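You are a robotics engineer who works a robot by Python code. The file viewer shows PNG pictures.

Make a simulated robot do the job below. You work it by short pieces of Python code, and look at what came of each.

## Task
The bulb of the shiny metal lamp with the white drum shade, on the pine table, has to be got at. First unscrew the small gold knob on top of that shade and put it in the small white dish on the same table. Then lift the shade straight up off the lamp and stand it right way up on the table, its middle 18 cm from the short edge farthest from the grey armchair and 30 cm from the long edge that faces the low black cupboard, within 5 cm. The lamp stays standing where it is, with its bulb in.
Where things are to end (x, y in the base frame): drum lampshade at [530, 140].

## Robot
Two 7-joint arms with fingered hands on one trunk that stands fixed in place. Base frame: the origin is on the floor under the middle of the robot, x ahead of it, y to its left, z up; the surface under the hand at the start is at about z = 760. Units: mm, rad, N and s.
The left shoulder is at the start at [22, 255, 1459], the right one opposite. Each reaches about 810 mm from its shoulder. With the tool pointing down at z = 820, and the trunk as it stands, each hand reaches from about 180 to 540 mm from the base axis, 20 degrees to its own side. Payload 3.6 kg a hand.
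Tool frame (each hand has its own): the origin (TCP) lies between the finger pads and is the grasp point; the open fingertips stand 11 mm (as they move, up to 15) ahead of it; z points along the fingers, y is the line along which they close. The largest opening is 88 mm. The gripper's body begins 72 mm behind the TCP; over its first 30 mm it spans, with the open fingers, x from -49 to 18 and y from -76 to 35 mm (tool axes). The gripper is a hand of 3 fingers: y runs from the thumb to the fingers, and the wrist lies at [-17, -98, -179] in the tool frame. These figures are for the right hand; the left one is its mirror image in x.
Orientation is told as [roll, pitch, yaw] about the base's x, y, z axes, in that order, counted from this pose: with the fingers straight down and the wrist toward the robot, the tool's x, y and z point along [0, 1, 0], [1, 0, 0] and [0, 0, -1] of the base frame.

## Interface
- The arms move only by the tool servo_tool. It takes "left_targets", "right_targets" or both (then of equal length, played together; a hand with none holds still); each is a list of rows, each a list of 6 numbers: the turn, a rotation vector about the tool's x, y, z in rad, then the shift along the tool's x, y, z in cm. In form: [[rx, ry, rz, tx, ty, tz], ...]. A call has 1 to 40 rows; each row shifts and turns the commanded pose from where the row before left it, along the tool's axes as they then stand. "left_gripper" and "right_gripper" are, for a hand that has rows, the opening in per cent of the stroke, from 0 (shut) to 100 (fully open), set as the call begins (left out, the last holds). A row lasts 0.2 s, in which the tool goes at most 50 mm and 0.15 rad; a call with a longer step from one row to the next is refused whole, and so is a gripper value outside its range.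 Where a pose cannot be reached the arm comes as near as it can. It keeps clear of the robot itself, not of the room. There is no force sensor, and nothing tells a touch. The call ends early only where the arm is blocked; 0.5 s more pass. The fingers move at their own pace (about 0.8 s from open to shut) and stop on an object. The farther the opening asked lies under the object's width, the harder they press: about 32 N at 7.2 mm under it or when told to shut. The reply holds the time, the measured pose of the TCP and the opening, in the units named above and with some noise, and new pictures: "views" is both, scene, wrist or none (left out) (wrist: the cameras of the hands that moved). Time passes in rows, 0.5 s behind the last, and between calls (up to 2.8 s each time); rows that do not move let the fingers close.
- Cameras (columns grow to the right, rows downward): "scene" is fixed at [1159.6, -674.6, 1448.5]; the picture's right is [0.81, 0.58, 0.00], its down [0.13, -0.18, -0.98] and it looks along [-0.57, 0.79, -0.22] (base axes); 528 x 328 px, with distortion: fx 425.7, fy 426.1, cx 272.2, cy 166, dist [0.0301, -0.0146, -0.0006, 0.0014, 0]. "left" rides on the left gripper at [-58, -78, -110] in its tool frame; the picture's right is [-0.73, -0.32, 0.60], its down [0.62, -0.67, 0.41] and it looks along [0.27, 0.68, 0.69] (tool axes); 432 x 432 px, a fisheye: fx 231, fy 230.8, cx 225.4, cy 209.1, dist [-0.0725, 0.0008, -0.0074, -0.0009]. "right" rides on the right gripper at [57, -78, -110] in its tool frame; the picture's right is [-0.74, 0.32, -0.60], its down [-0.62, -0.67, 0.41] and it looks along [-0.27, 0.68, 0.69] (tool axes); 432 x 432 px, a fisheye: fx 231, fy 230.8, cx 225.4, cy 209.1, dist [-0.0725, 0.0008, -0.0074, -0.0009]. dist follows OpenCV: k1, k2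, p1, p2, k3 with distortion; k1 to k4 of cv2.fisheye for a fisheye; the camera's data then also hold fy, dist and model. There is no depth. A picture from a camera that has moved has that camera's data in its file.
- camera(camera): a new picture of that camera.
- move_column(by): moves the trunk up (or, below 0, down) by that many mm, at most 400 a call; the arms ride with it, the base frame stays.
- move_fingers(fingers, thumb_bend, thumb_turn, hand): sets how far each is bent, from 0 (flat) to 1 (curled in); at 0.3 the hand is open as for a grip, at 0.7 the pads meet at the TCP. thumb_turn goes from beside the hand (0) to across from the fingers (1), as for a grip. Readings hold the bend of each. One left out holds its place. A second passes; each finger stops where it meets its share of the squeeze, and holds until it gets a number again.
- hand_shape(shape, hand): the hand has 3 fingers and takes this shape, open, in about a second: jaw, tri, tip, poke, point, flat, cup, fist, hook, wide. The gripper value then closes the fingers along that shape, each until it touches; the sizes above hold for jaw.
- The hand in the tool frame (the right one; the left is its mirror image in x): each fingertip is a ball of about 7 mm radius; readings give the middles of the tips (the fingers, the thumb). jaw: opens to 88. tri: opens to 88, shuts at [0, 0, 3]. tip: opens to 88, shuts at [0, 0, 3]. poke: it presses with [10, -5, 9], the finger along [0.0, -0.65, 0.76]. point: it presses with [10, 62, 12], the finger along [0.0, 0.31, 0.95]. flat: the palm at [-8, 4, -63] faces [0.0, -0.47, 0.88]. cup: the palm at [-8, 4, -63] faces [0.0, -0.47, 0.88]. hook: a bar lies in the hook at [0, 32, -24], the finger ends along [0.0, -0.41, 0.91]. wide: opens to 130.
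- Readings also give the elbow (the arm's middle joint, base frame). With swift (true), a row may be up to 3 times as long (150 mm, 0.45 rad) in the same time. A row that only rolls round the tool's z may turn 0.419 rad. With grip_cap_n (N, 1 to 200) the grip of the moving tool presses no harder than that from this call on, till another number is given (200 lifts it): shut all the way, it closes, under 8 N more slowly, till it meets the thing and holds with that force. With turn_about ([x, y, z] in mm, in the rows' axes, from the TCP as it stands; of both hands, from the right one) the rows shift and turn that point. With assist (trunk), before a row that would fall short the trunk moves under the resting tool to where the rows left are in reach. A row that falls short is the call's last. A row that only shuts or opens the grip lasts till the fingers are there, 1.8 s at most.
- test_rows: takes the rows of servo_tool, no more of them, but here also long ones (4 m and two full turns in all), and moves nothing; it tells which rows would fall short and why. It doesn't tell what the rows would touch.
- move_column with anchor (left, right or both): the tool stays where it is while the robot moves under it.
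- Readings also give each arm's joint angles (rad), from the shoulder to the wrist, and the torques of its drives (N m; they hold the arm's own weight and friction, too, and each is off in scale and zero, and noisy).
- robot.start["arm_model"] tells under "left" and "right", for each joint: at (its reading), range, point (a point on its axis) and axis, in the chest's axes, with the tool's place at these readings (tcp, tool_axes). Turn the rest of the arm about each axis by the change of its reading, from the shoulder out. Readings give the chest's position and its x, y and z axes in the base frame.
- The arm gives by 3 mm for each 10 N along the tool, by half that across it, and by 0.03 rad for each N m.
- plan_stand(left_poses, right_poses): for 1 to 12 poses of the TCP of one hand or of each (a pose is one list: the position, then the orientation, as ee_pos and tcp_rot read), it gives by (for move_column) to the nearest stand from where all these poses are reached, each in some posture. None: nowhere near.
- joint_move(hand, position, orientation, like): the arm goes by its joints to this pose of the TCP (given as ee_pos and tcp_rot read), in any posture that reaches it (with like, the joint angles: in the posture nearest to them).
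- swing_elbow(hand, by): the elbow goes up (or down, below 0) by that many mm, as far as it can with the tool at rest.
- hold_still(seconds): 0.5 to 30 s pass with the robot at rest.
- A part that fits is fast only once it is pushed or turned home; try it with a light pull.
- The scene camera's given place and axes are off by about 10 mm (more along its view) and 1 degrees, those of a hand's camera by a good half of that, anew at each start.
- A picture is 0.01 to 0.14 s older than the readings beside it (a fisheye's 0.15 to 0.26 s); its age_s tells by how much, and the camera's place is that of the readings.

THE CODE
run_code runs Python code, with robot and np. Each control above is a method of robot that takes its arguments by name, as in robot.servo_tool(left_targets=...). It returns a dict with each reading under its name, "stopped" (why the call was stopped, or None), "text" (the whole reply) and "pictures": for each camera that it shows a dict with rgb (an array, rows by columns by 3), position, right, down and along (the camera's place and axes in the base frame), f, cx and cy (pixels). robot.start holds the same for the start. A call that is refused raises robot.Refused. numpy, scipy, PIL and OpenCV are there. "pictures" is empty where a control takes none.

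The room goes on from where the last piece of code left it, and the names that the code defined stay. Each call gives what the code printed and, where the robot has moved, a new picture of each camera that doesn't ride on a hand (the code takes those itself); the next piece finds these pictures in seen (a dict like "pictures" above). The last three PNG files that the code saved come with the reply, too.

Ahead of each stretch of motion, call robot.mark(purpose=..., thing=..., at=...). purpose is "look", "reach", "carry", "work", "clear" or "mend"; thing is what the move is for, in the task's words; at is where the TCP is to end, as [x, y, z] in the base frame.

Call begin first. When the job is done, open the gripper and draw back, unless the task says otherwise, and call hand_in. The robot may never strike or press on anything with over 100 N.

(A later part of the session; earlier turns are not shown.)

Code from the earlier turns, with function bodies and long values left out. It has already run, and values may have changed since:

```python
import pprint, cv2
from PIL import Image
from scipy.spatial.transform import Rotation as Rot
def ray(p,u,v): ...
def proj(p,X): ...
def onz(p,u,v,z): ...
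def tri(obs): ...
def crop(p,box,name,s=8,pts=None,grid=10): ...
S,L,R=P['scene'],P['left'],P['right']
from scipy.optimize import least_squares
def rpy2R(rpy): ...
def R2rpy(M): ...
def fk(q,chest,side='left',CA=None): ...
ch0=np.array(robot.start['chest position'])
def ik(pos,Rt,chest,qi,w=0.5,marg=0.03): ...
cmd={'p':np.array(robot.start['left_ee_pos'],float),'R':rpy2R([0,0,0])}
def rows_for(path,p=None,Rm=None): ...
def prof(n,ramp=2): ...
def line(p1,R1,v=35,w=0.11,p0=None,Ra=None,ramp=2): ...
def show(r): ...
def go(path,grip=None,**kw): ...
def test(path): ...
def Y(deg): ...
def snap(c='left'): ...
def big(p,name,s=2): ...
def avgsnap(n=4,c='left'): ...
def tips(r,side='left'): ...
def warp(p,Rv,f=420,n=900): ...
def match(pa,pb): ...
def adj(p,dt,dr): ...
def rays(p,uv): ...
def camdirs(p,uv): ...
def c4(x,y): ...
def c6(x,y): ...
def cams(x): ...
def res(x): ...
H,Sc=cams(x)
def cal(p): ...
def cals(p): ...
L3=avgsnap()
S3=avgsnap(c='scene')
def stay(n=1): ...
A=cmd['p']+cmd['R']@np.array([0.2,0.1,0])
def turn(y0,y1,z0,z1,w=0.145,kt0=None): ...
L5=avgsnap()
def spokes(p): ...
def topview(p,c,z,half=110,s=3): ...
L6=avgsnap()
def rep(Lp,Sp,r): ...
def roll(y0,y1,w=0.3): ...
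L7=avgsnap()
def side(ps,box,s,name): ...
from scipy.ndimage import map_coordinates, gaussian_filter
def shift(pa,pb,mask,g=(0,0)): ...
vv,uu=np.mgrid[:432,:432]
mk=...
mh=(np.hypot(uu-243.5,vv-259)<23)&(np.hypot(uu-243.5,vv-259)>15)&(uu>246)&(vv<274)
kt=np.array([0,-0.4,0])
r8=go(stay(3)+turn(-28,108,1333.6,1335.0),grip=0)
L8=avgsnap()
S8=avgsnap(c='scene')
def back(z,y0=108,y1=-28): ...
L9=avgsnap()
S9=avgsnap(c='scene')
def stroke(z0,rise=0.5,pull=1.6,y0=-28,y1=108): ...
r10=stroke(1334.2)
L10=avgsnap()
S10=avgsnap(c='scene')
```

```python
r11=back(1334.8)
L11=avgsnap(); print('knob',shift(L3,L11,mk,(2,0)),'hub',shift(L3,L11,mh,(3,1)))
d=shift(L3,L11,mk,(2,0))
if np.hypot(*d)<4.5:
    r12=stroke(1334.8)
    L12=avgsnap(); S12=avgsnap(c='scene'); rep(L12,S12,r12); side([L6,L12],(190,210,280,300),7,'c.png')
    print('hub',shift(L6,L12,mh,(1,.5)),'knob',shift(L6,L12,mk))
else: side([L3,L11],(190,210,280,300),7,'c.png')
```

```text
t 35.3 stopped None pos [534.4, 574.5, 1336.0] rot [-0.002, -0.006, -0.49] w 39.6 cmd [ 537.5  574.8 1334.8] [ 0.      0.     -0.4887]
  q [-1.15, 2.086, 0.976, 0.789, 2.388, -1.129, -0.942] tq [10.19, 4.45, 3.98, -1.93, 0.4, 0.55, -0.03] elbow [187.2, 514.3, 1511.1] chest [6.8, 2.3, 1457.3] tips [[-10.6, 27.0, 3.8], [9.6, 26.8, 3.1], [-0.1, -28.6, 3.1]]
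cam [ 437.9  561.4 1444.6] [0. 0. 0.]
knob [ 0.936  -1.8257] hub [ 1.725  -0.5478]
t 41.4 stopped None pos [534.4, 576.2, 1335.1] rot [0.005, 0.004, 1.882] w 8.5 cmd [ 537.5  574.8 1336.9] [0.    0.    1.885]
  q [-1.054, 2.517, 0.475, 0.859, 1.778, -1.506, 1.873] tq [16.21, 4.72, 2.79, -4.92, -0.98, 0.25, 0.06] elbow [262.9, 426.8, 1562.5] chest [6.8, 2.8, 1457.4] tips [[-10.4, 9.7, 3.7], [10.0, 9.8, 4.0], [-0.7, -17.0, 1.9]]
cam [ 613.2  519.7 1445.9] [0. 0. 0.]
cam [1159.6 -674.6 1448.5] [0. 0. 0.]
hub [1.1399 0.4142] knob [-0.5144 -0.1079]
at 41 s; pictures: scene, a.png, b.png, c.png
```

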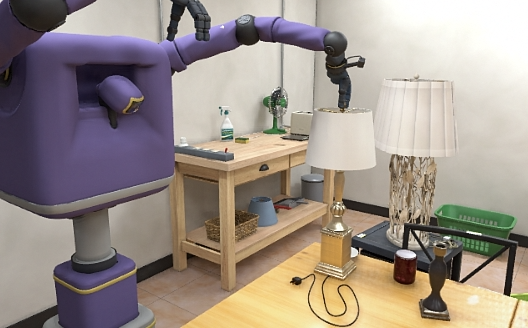

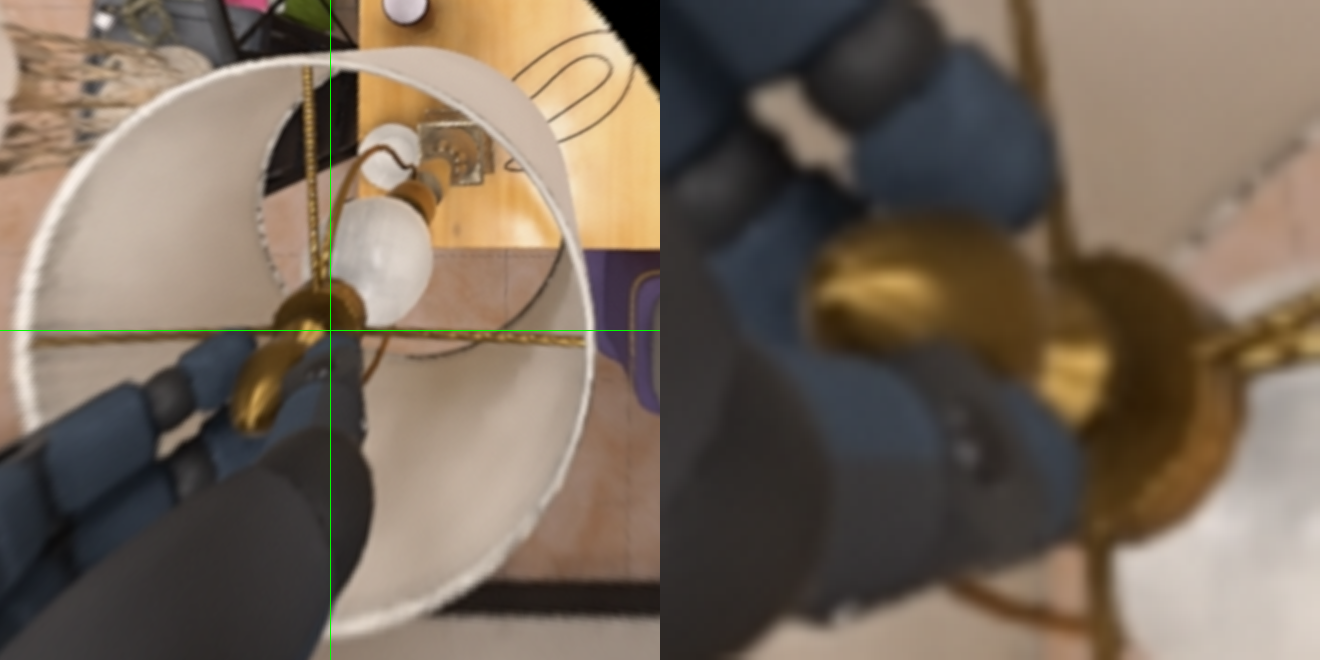

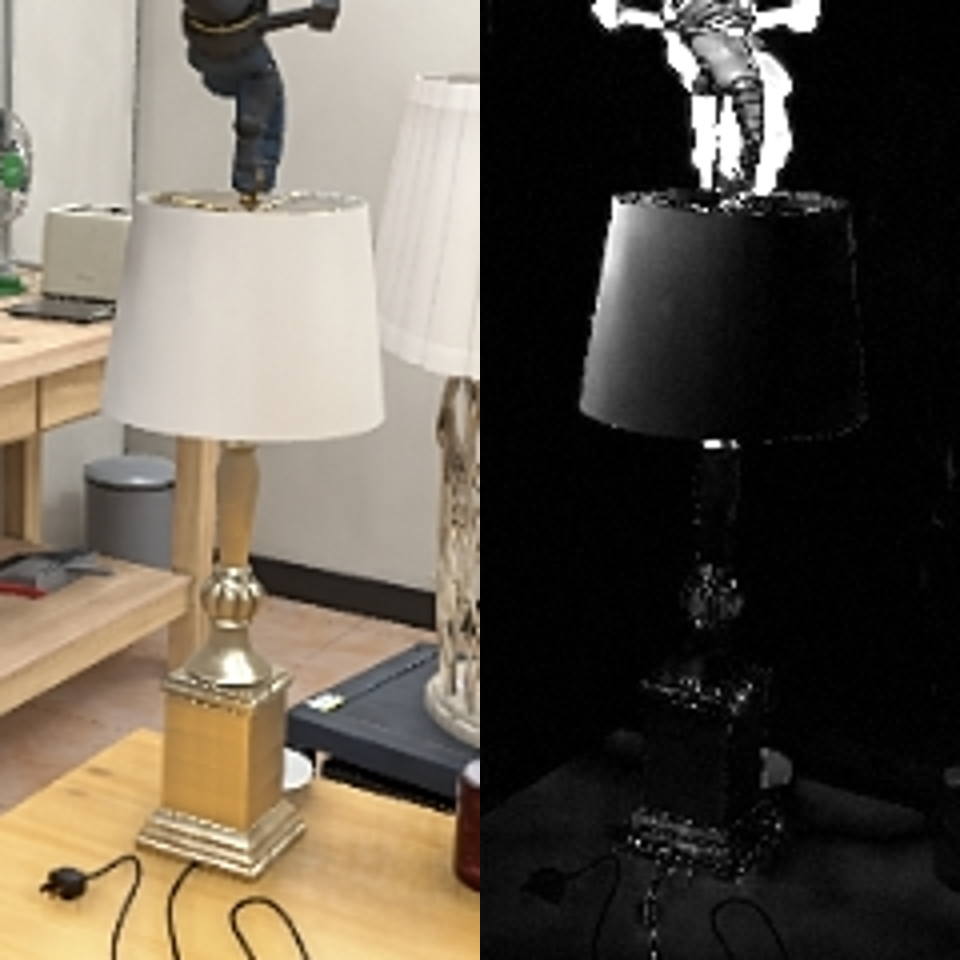

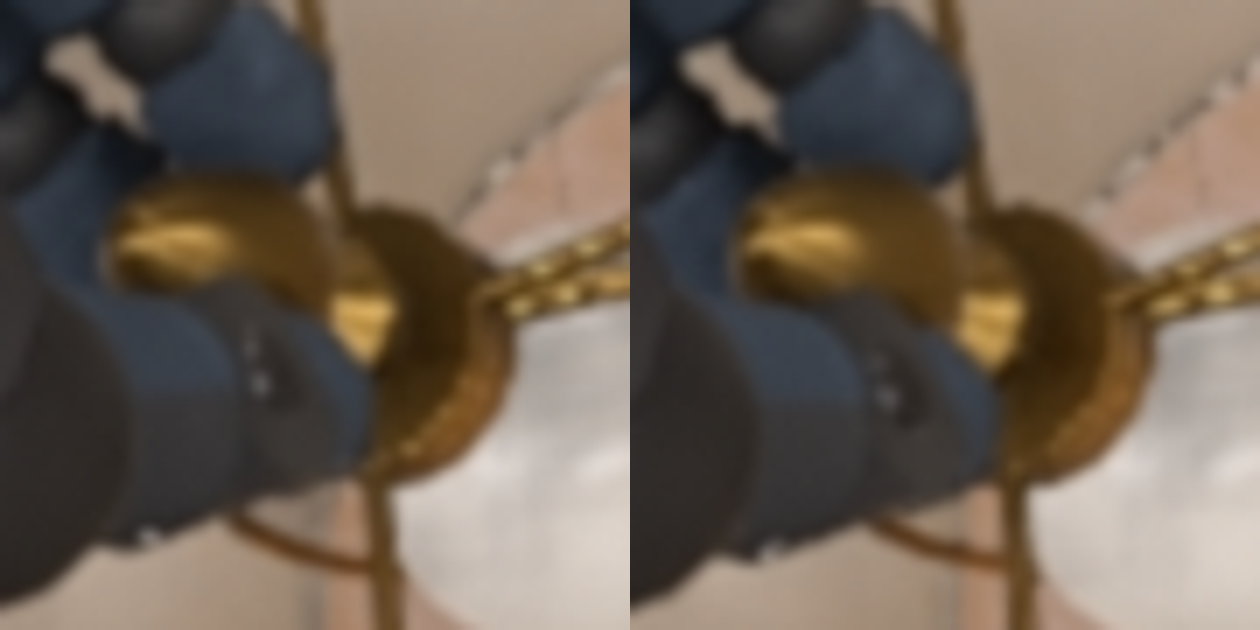

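```python
def cycle(z,pull=1.6):
    rb=back(z)
    Lb=avgsnap(); d=shift(L3,Lb,mk,(1,0)); print('knob',d,'hub',shift(L3,Lb,mh,(2,1)))
    if np.hypot(*d)>4.5:
        side([L3,Lb],(190,210,280,300),7,'c.png'); return rb,Lb,None
    r=stroke(z,pull=pull)
    Lp=avgsnap(); Sp=avgsnap(c='scene'); rep(Lp,Sp,r); side([L6,Lp],(190,210,280,300),7,'c.png')
    h,k=shift(L6,Lp,mh,(2,1)),shift(L6,Lp,mk); print('hub',h,'knob',k,'rel',h-k)
    return r,Lp,Sp
r13,L13,S13=cycle(1335.3)
```

```text
t 44.5 stopped None pos [535.0, 575.3, 1335.1] rot [-0.002, -0.006, -0.488] w 40.1 cmd [ 537.5  574.8 1335.3] [ 0.      0.     -0.4887]
  q [-1.145, 2.079, 0.976, 0.799, 2.379, -1.126, -0.937] tq [9.54, 5.56, 4.43, -1.8, 0.59, 0.35, -0.1] elbow [188.1, 515.4, 1512.9] chest [5.2, 1.7, 1457.8] tips [[-9.5, 27.0, 2.8], [9.2, 26.9, 3.6], [-0.8, -28.2, 1.4]]
cam [ 436.4  561.9 1445.8] [0. 0. 0.]
knob [-0.4076 -3.1953] hub [ 1.0896 -1.3127]
t 50.5 stopped None pos [533.6, 575.6, 1337.7] rot [0.002, 0.003, 1.882] w 9.7 cmd [ 537.5  574.8 1337.4] [0.    0.    1.885]
  q [-1.04, 2.532, 0.421, 0.857, 1.824, -1.487, 1.866] tq [12.42, 4.83, 2.47, -4.43, -0.3, 0.06, -0.05] elbow [264.1, 422.5, 1565.2] chest [7.2, 2.0, 1457.4] tips [[-9.5, 11.2, 3.9], [10.8, 10.1, 4.3], [0.6, -16.5, 1.9]]
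cam [ 612.4  520.6 1447.9] [0. 0. 0.]
cam [1159.6 -674.6 1448.5] [0. 0. 0.]
hub [2.194  1.1409] knob [-0.0151 -0.3403] rel [2.2092 1.4812]
at 51 s; pictures: scene, a.png, b.png, c.png
```

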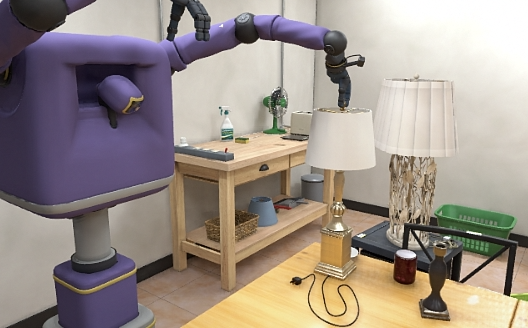

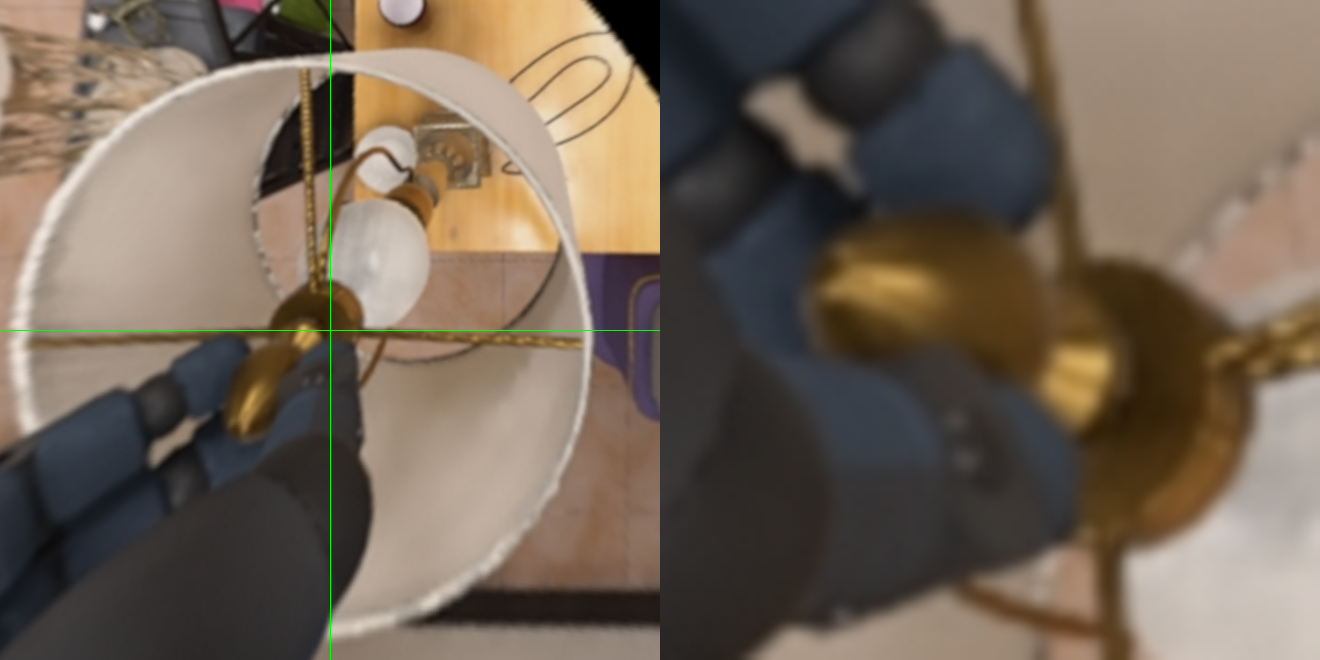

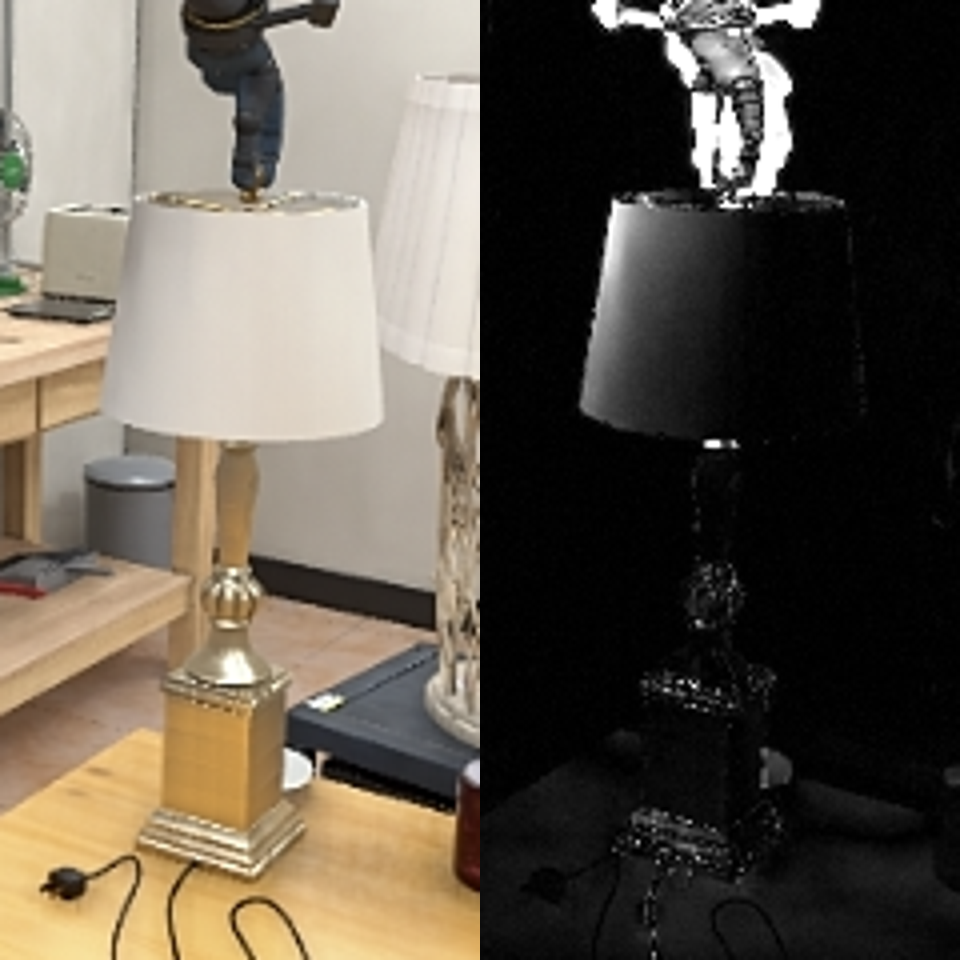

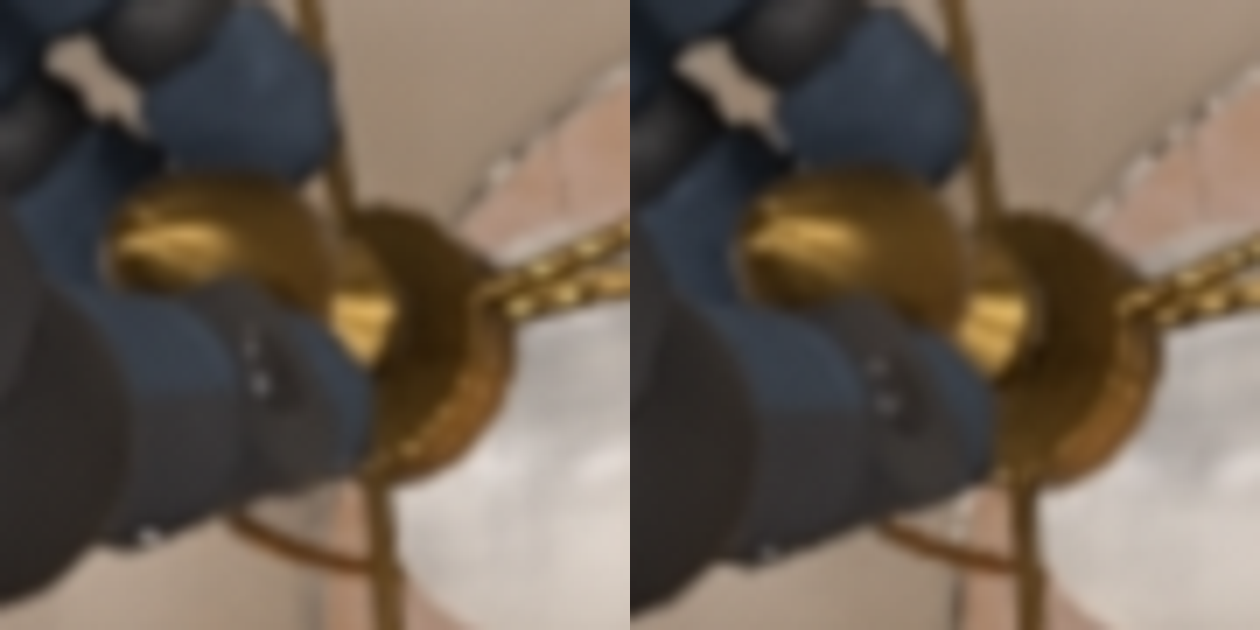

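```python
r14=go(line(cmd['p']+[0,0,5],cmd['R'],v=2.5))
L14=avgsnap(); S14=avgsnap(c='scene'); rep(L14,S14,r14); side([L6,L14],(190,210,280,300),7,'c.png')
h,k=shift(L6,L14,mh,(6,3)),shift(L6,L14,mk); print('hub',h,'knob',k,'rel',h-k)
```

```text
t 51.3 stopped None pos [533.3, 575.4, 1343.6] rot [0.001, 0.004, 1.881] w 9.7 cmd [ 537.5  574.8 1342.4] [0.    0.    1.885]
  q [-1.033, 2.538, 0.422, 0.852, 1.824, -1.496, 1.857] tq [12.47, 3.81, 2.03, -4.1, -0.37, 0.09, -0.03] elbow [261.7, 423.1, 1568.7] chest [7.1, 2.0, 1457.4] tips [[-9.5, 11.2, 3.9], [10.8, 10.1, 4.3], [0.6, -16.5, 1.9]]
cam [ 612.3  518.8 1454.1] [0. 0. 0.]
cam [1159.6 -674.6 1448.5] [0. 0. 0.]
hub [4.0924 3.1575] knob [ 0.1509 -0.3114] rel [3.9415 3.4688]
at 51 s; pictures: scene, a.png, b.png, c.png
```

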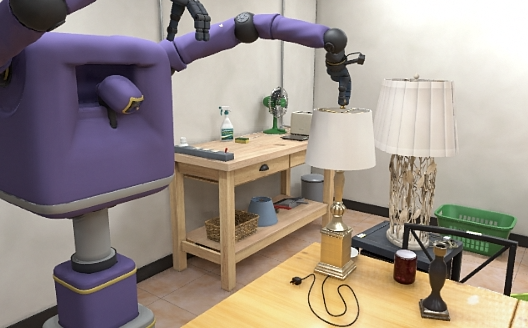

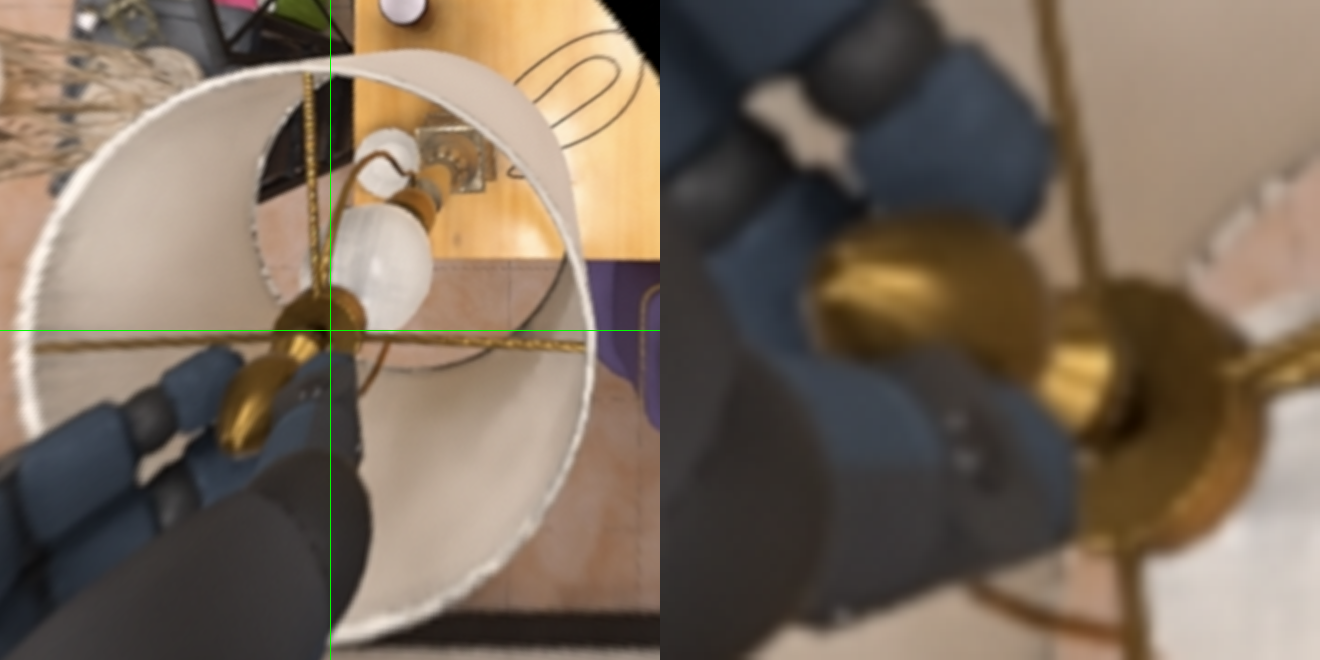

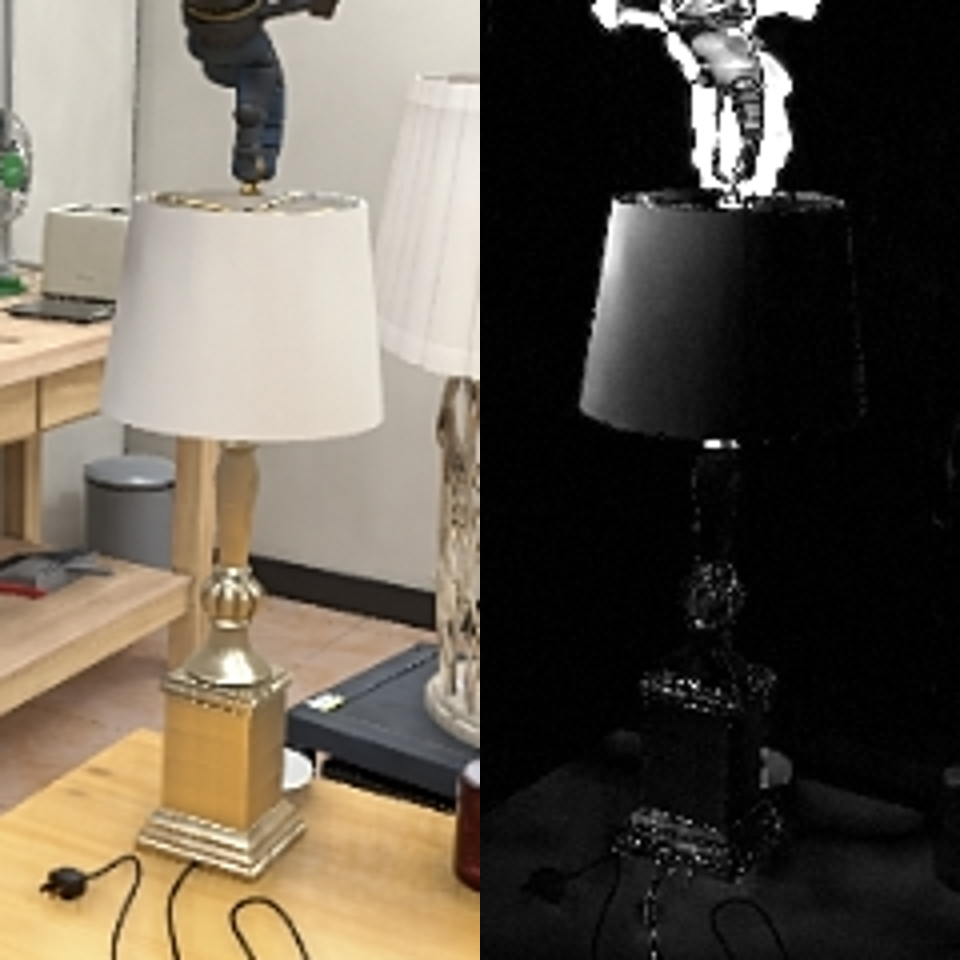

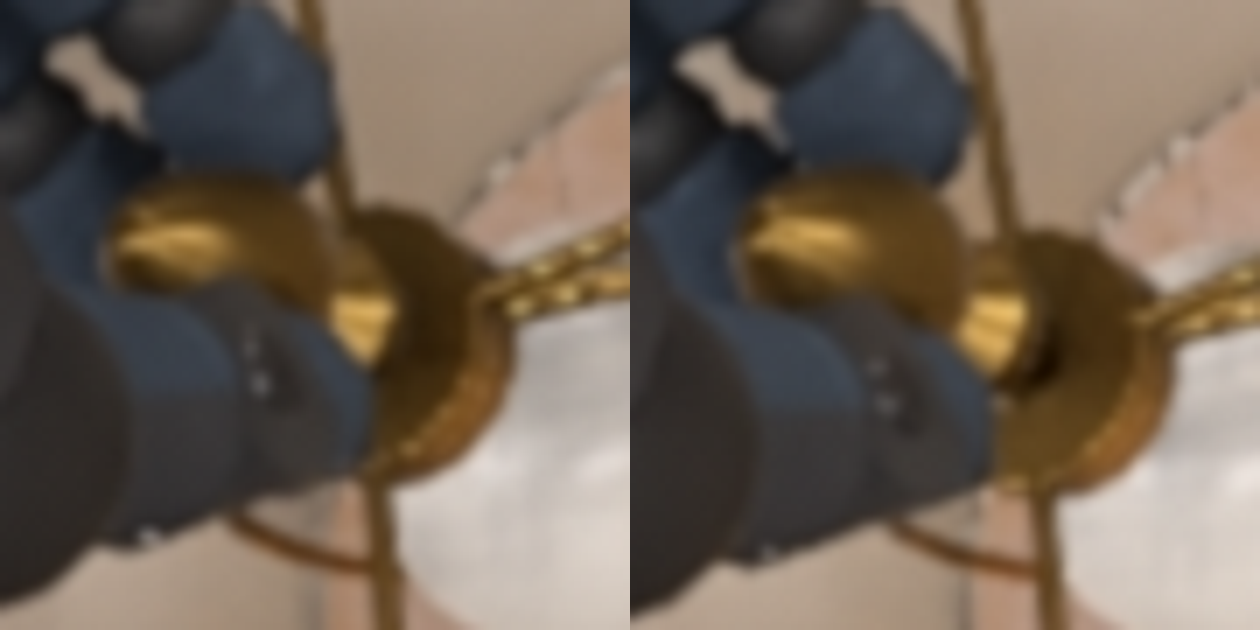

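```python
ims=[topview(cal(p),(510,650),780,half=130,s=2) for p in (L,L5,L6,L14)]
for im in ims:
    for k in range(-120,121,20):
        cv2.putText(im,str(650-k),(260+2*k-12,12),cv2.FONT_HERSHEY_PLAIN,.8,(255,0,0)); cv2.line(im,(260+2*k,14),(260+2*k,22),(255,0,0))
        cv2.putText(im,str(510-k),(2,260+2*k+4),cv2.FONT_HERSHEY_PLAIN,.8,(255,0,0)); cv2.line(im,(28,260+2*k),(36,260+2*k),(255,0,0))
Image.fromarray(np.vstack([np.hstack(ims[:2]),np.hstack(ims[2:])])).save('a.png')
Sc=cals(S14)
def atlamp(u,v):
    o,d=ray(Sc,u,v); t=((np.array([536,573])-o[:2])@d[:2])/(d[:2]@d[:2]); return o+t*d
print('shade bottom',atlamp(304.7,162),atlamp(375.6,163.5),'ped top',atlamp(336,230))
print('dish edge',onz(Sc,357.5,252,780),onz(Sc,357.5,252,790),onz(Sc,357.5,252,775))
```

```text
shade bottom [ 438.8933  514.156  1143.6134] [ 642.6802  615.5456 1148.1248] ped top [534.1876 572.0928 909.2547]
dish edge [552.0034 719.7324 780.    ] [561.0184 698.9746 790.    ] [547.4959 730.1113 775.    ]
at 51 s; pictures: a.png
```

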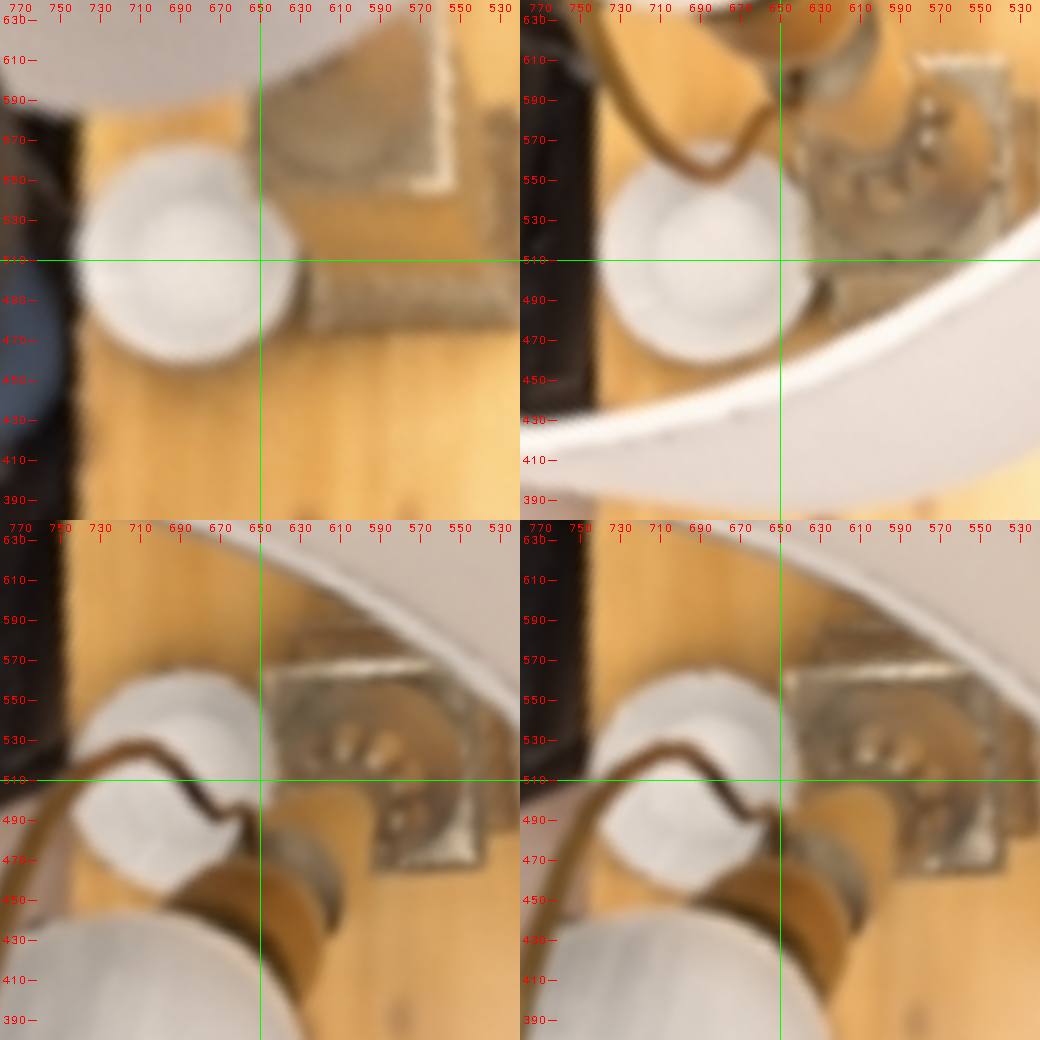

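```python
def RP(pitch,yaw,roll=0): return rpy2R(np.radians([roll,pitch,yaw]))
o,d=ray(Sc,173,178); print('trunk corner candidates',[(o+d*(y-o[1])/d[1]).round() for y in(150,200,250)])
o,d=ray(Sc,143,98); print('chest cam',[(o+d*(y-o[1])/d[1]).round() for y in(0,40)])
Rd=RP(-10,15)
print(robot.plan_stand(left_poses=[[508,686,792]+list(R2rpy(Rd))])['text'])
qn=np.array(r14['left_joint angles'])
for dz in(-300,-340,-380):
    q=qn
    for p in([395,680,1350+dz],[450,684,880],[508,686,792]):
        q,e=ik(np.array(p,float),Rd,ch0+[0,0,dz],q); f=fk(q,ch0+[0,0,dz]); print(dz,p,round(e,1),q.round(2),f[2][3].round(),f[2][5].round())
from scipy.interpolate import CubicSpline, PchipInterpolator
def spline(wps,v=35,w=0.12,ramp=2,p0=None,Ra=None):
    p0=cmd['p'] if p0 is None else p0; Ra=cmd['R'] if Ra is None else Ra
    Ps=np.array([p0]+[np.array(a,float) for a,b in wps]); Rs=[Ra]+[b for a,b in wps]
    rv=np.array([Rot.from_matrix(b@Ra.T).as_rotvec() for b in Rs])
    seg=np.maximum(np.linalg.norm(np.diff(Ps,axis=0),axis=1)/v,np.linalg.norm(np.diff(rv,axis=0),axis=1)/w); T=np.r_[0,np.cumsum(seg)]
    f=PchipInterpolator(T,np.c_[Ps,rv]); tt=np.linspace(0,T[-1],600); D=f(tt)
    c=np.r_[0,np.cumsum(np.maximum(np.linalg.norm(np.diff(D[:,:3],axis=0),axis=1)/v,np.linalg.norm(np.diff(D[:,3:],axis=0),axis=1)/w))]
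    n=1
    while np.diff(np.r_[0,prof(n,ramp)]).max()*c[-1]>1: n+=1
    D=f(np.interp(prof(n,ramp)*c[-1],c,tt))
    return [(d[:3],Rot.from_rotvec(d[3:]).as_matrix()@Ra) for d in D]
pa=spline([(cmd['p']+[0,0,22],cmd['R']),([490,608,1380],Y(75)),([430,655,1372],RP(-6,38)),([400,680,1340],Rd)],w=0.14)
print(len(pa)); print(np.array([np.r_[p,np.degrees(R2rpy(Rm))] for p,Rm in pa]).round()); test(pa)
```

```text
trunk corner candidates [array([ 209.,  150., 1129.]), array([ 151.,  200., 1109.]), array([  93.,  250., 1090.])]
chest cam [array([ 289.,    0., 1373.]), array([ 237.,   40., 1368.])]
by: -500.0
-300 [395, 680, 1050] 0.0 [ 0.38  1.96 -0.67  1.5   2.03 -0.53 -0.1 ] [   6.  551. 1262.] [ 268.  663. 1209.]
-300 [450, 684, 880] 0.0 [ 0.46  1.46 -0.73  1.23  1.6  -0.46 -0.04] [  65.  563. 1121.] [ 323.  667. 1039.]
-300 [508, 686, 792] 0.0 [ 0.71  1.03 -0.71  0.67  1.62 -0.52 -0.48] [ 153.  512. 1038.] [381. 669. 951.]
-340 [395, 680, 1010] 0.0 [ 0.38  1.96 -0.67  1.5   2.03 -0.53 -0.1 ] [   6.  551. 1222.] [ 268.  663. 1169.]
-340 [450, 684, 880] 0.0 [ 0.47  1.52 -0.67  1.28  1.59 -0.54 -0.  ] [  58.  566. 1098.] [ 323.  667. 1039.]
-340 [508, 686, 792] 0.0 [ 0.7   1.12 -0.71  0.83  1.52 -0.57 -0.3 ] [ 137.  528. 1017.] [381. 669. 951.]
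-380 [395, 680, 970] 0.0 [ 0.38  1.96 -0.67  1.5   2.03 -0.53 -0.1 ] [   6.  551. 1182.] [ 268.  663. 1129.]
-380 [450, 684, 880] 0.0 [ 0.48  1.56 -0.59  1.31  1.58 -0.64  0.01] [  53.  567. 1072.] [ 323.  667. 1039.]
-380 [508, 686, 792] 0.0 [ 0.71  1.19 -0.66  0.93  1.44 -0.65 -0.2 ] [126. 537. 992.] [381. 669. 951.]
15
[[ 538.  575. 1354.    0.    0.  108.]
 [ 534.  577. 1370.    0.    0.  106.]
 [ 523.  584. 1376.    0.    0.   98.]
 [ 513.  592. 1378.    0.    0.   90.]
 [ 502.  600. 1379.    0.    0.   83.]
 [ 490.  608. 1380.    0.    0.   75.]
 [ 478.  617. 1380.   -0.   -0.   68.]
 [ 465.  627. 1379.   -0.   -2.   60.]
 [ 453.  637. 1377.   -0.   -3.   53.]
 [ 441.  646. 1375.   -0.   -5.   45.]
 [ 429.  656. 1372.    0.   -6.   38.]
 [ 419.  664. 1365.    0.   -7.   30.]
 [ 409.  672. 1354.    0.   -9.   22.]
 [ 403.  677. 1345.   -0.  -10.   17.]
 [ 400.  680. 1340.   -0.  -10.   15.]]
every row is in reach
left fingertips at the last pose, as now bent (base frame): [[411.0, 674.0, 1338.0], [405.0, 694.0, 1338.0], [381.0, 678.0, 1335.0]]
at 51 s; pictures: scene
```

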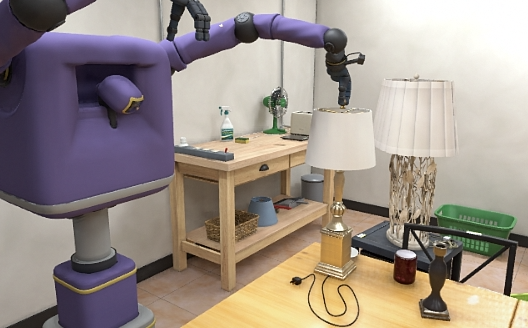

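```python
robot.mark(purpose='carry',thing='small gold knob to the white dish',at=[510,686,794])
pa=line(cmd['p']+[0,0,8],cmd['R'],v=10)[-1:]
pa+=spline([(cmd['p']+[0,0,30],cmd['R']),([490,610,1382],Y(75)),([428,658,1372],RP(-6,38)),([394,686,1335],Rd)],w=0.14,p0=pa[-1][0],Ra=pa[-1][1],ramp=1)
r15=go(pa)
L15=avgsnap(); big(L15,'a.png')
```

```text
t 54.8 stopped None pos [390.7, 686.5, 1334.2] rot [-0.002, -0.17, 0.262] w 8.7 cmd [ 394.  686. 1335.] [-0.     -0.1745  0.2618]
  q [-0.016, 1.155, 0.714, 1.501, 1.117, -1.347, -0.12] tq [3.78, 14.82, 4.64, 2.21, 0.14, 0.69, 0.04] elbow [42.7, 546.0, 1348.0] chest [6.4, 1.7, 1459.0] tips [[-9.7, 10.4, 2.5], [10.4, 9.7, 2.6], [-0.1, -17.2, 2.2]]
cam [ 312.7  606.4 1431.3] [0. 0. 0.]
at 55 s; pictures: scene, a.png
```

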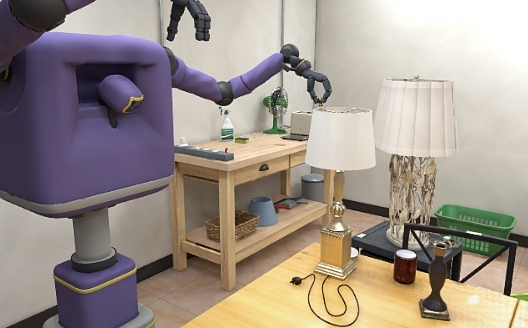

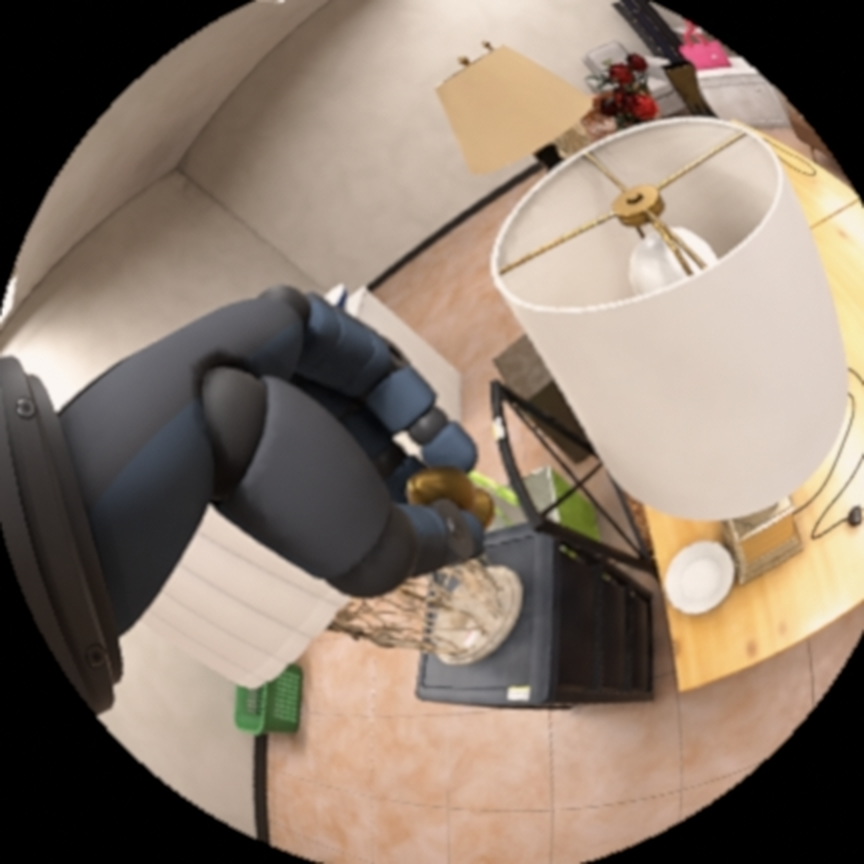

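```python
crop(L15,(290,80,350,140),'b.png',14,grid=5)
r16=robot.move_column(by=-360); show(r16); print(r16['right_ee_pos'],r16['trunk travel left (down, up)'])
cmd['p']=cmd['p']+[0,0,-360]
L16=avgsnap(); big(L16,'a.png')
```

```text
t 59.8 stopped None pos [390.8, 685.8, 975.1] rot [0.0, -0.17, 0.262] w 9.3 cmd [ 394.  686. 1335.] [-0.     -0.1745  0.2618]
  q [0.093, 0.993, 1.023, 1.66, 1.049, -1.571, -0.229] tq [1.76, 13.44, 3.21, 2.07, 0.23, 0.84, -0.02] elbow [94.2, 528.2, 946.2] chest [73.2, 1.8, 1100.6] tips [[-9.7, 10.4, 2.5], [10.4, 9.7, 2.6], [-0.1, -17.2, 2.2]]
[412.9, 28.4, 1154.2] [-240.0, 517.0]
cam [ 311.2  605.8 1072.1] [0. 0. 0.]
at 60 s; pictures: scene, b.png, a.png
```

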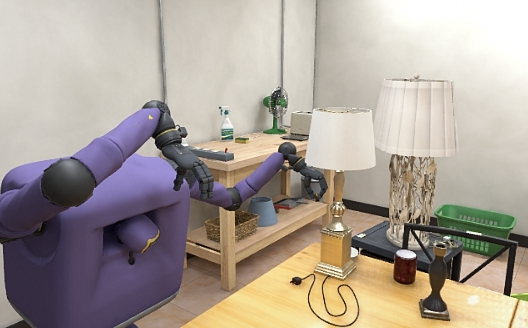

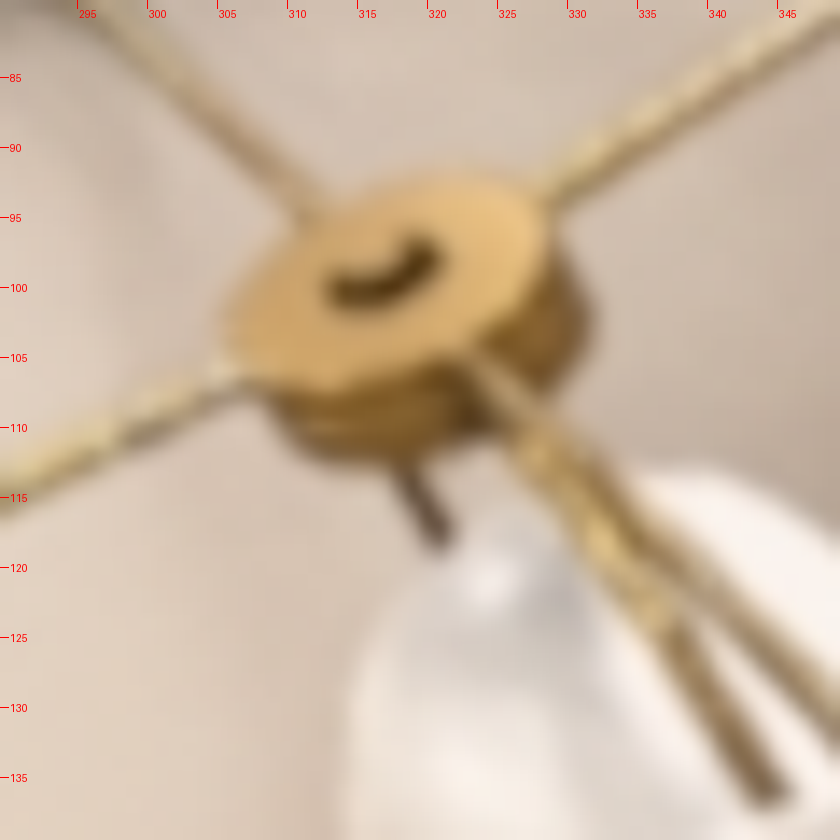

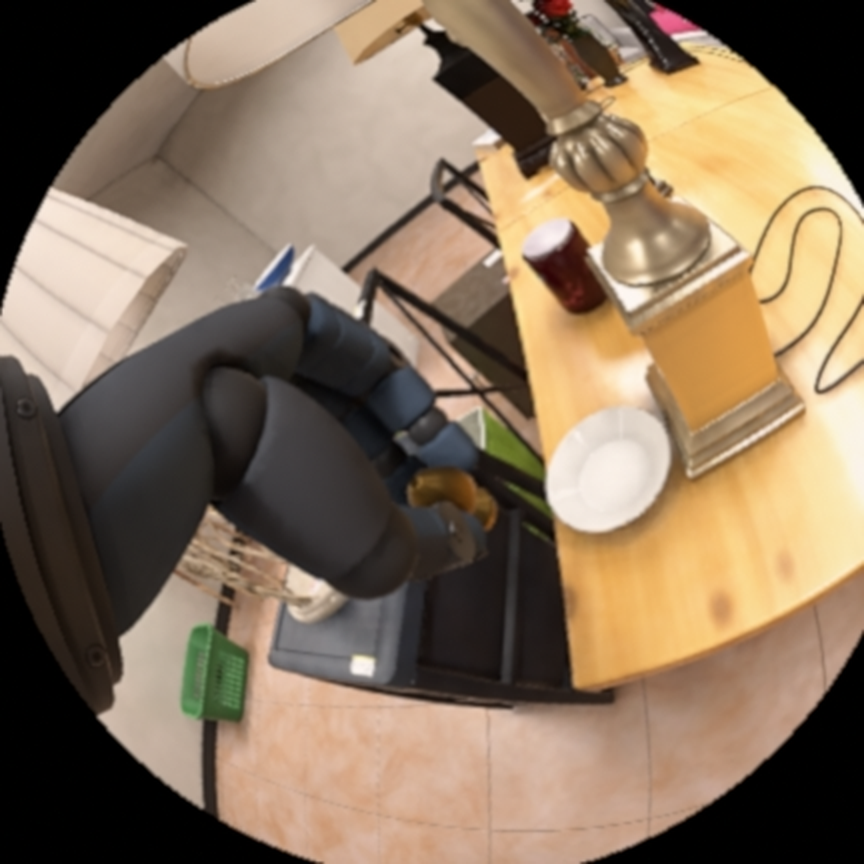

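```python
print(r16['chest axes'])
crop(L16,(260,185,360,285),'a.png',9)
crop(L15,(320,255,385,320),'b.png',12,grid=5)
crop(L16,(270,160,420,360),'c.png',5)
```

```text
[[0.9829, -0.0003, -0.1841], [0.0, 1.0, -0.0016], [0.1841, 0.0016, 0.9829]]
at 60 s; pictures: a.png, b.png, c.png
```

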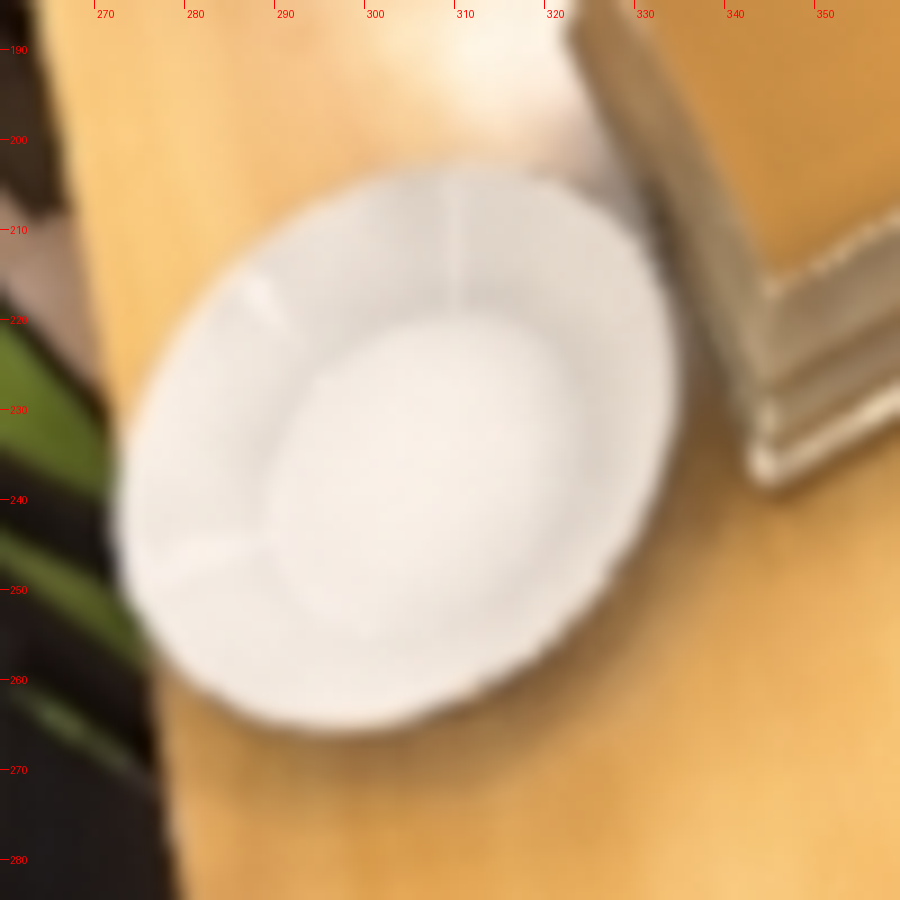

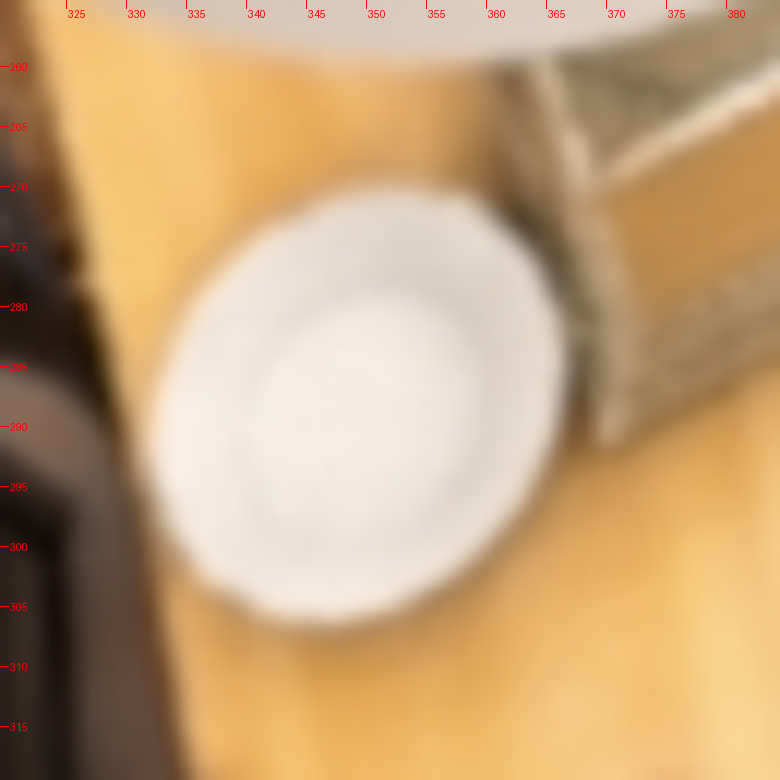

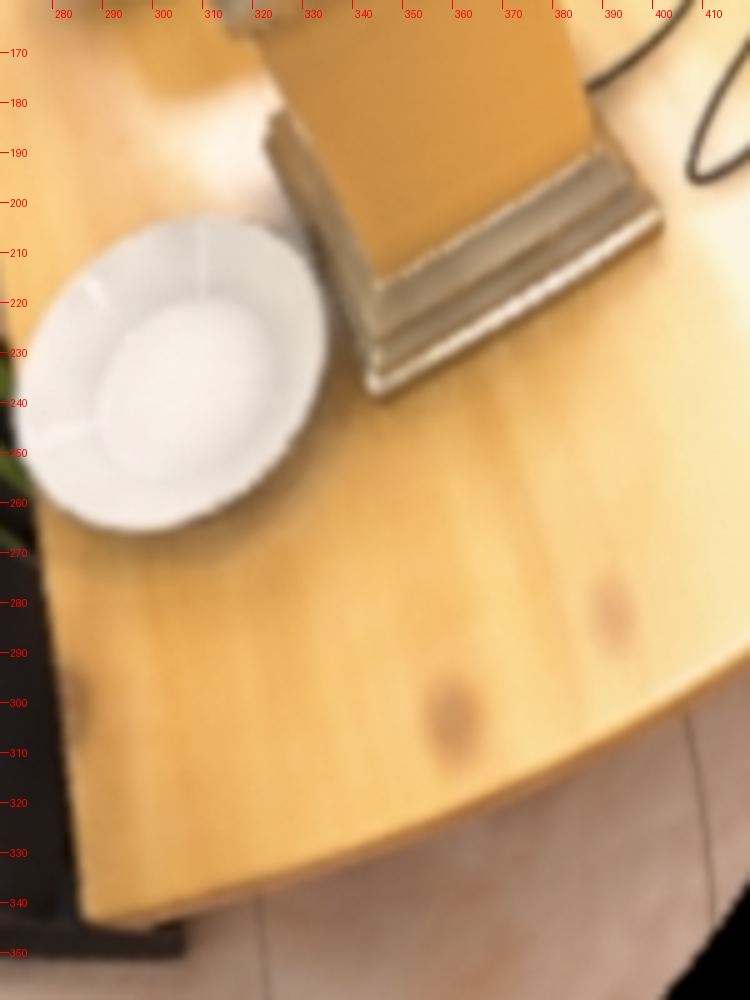

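```python
def cv(box,s,pts): return [(box[0]+x/s-.5,box[1]+y/s-.5) for x,y in pts]
a16=cv((260,185),9,[(115,520),(140,410),(240,270),(350,190),(460,163),(560,182),(640,245),(677,370),(645,510),(560,635),(450,708),(340,733),(240,712),(150,640)])
a15=cv((320,255),12,[(148,450),(175,340),(250,240),(390,184),(480,200),(545,270),(566,370),(540,480),(450,585),(330,625),(230,598),(165,520)])
f16=cv((260,185),9,[(262,530),(300,390),(380,330),(460,310),(540,340),(578,420),(545,540),(460,620),(370,645),(290,610)])
f15=cv((320,255),12,[(245,440),(290,330),(380,292),(450,315),(478,400),(440,490),(340,540),(270,510)])
def fitc(obs,x0):
    def f(x): return np.concatenate([[np.hypot(*(onz(p,*q,x[2])[:2]-x[:2]))-x[3] for q in uv] for p,uv in obs])
    s=least_squares(f,x0); return s.x,np.std(s.fun)
c16,c15=cal(L16),cal(L15)
print('rim',fitc([(c16,a16),(c15,a15)],[511,686,785,55])); print('floor',fitc([(c16,f16),(c15,f15)],[511,686,765,30]))
for z in (762,765,770,775): print(z,onz(c16,305.5,237.5,z))
print('corner',tri([(c16,286,343.5),(H[0],276,338),(H[2],354.5,371.7),(c15,339.3,345.5)]))
print('knot',tri([(c16,360.2,303.7),(H[0],300.7,317.3),(H[2],372.3,338.5)]))
print('knot2',tri([(c16,392.3,282.8),(H[0],312.5,307.8),(H[2],380,323)]))
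for z in(760,763): print([onz(c16,*q,z) for q in[(345,239.5),(402.5,205),(322.3,189.5),(286,343.5)]])
```

```text
rim (array([509.2976, 682.0113, 788.9649,  54.1936]), np.float64(1.3514414252145888))
floor (array([510.2551, 683.6326, 773.959 ,  31.7835]), np.float64(0.9062805895638031))
762 [516.7533 687.9831 762.    ]
765 [514.7379 687.172  765.    ]
770 [511.3789 685.8202 770.    ]
775 [508.0199 684.4684 775.    ]
corner (array([352.5084, 745.019 , 768.2177]), [0.7176986949140058, 0.5793037597295506, 0.6955692316800001, 1.639839876629259])
knot (array([376.5976, 630.6329, 766.3973]), [0.9498439973503334, 1.2814273667465825, 0.5699095560458135])
knot2 (array([383.7404, 579.3611, 764.1238]), [0.8143707301774648, 1.7550943551858584, 0.9851109600412371])
[array([481.8837, 626.9415, 760.    ]), array([484.4134, 515.0698, 760.    ]), array([595.2015, 631.2493, 760.    ]), array([354.4161, 748.9103, 760.    ])]
[array([480.2186, 626.7262, 763.    ]), array([482.7238, 515.9369, 763.    ]), array([592.4401, 630.9923, 763.    ]), array([353.9843, 747.515 , 763.    ])]
at 60 s; pictures: none, as the robot has not moved
```

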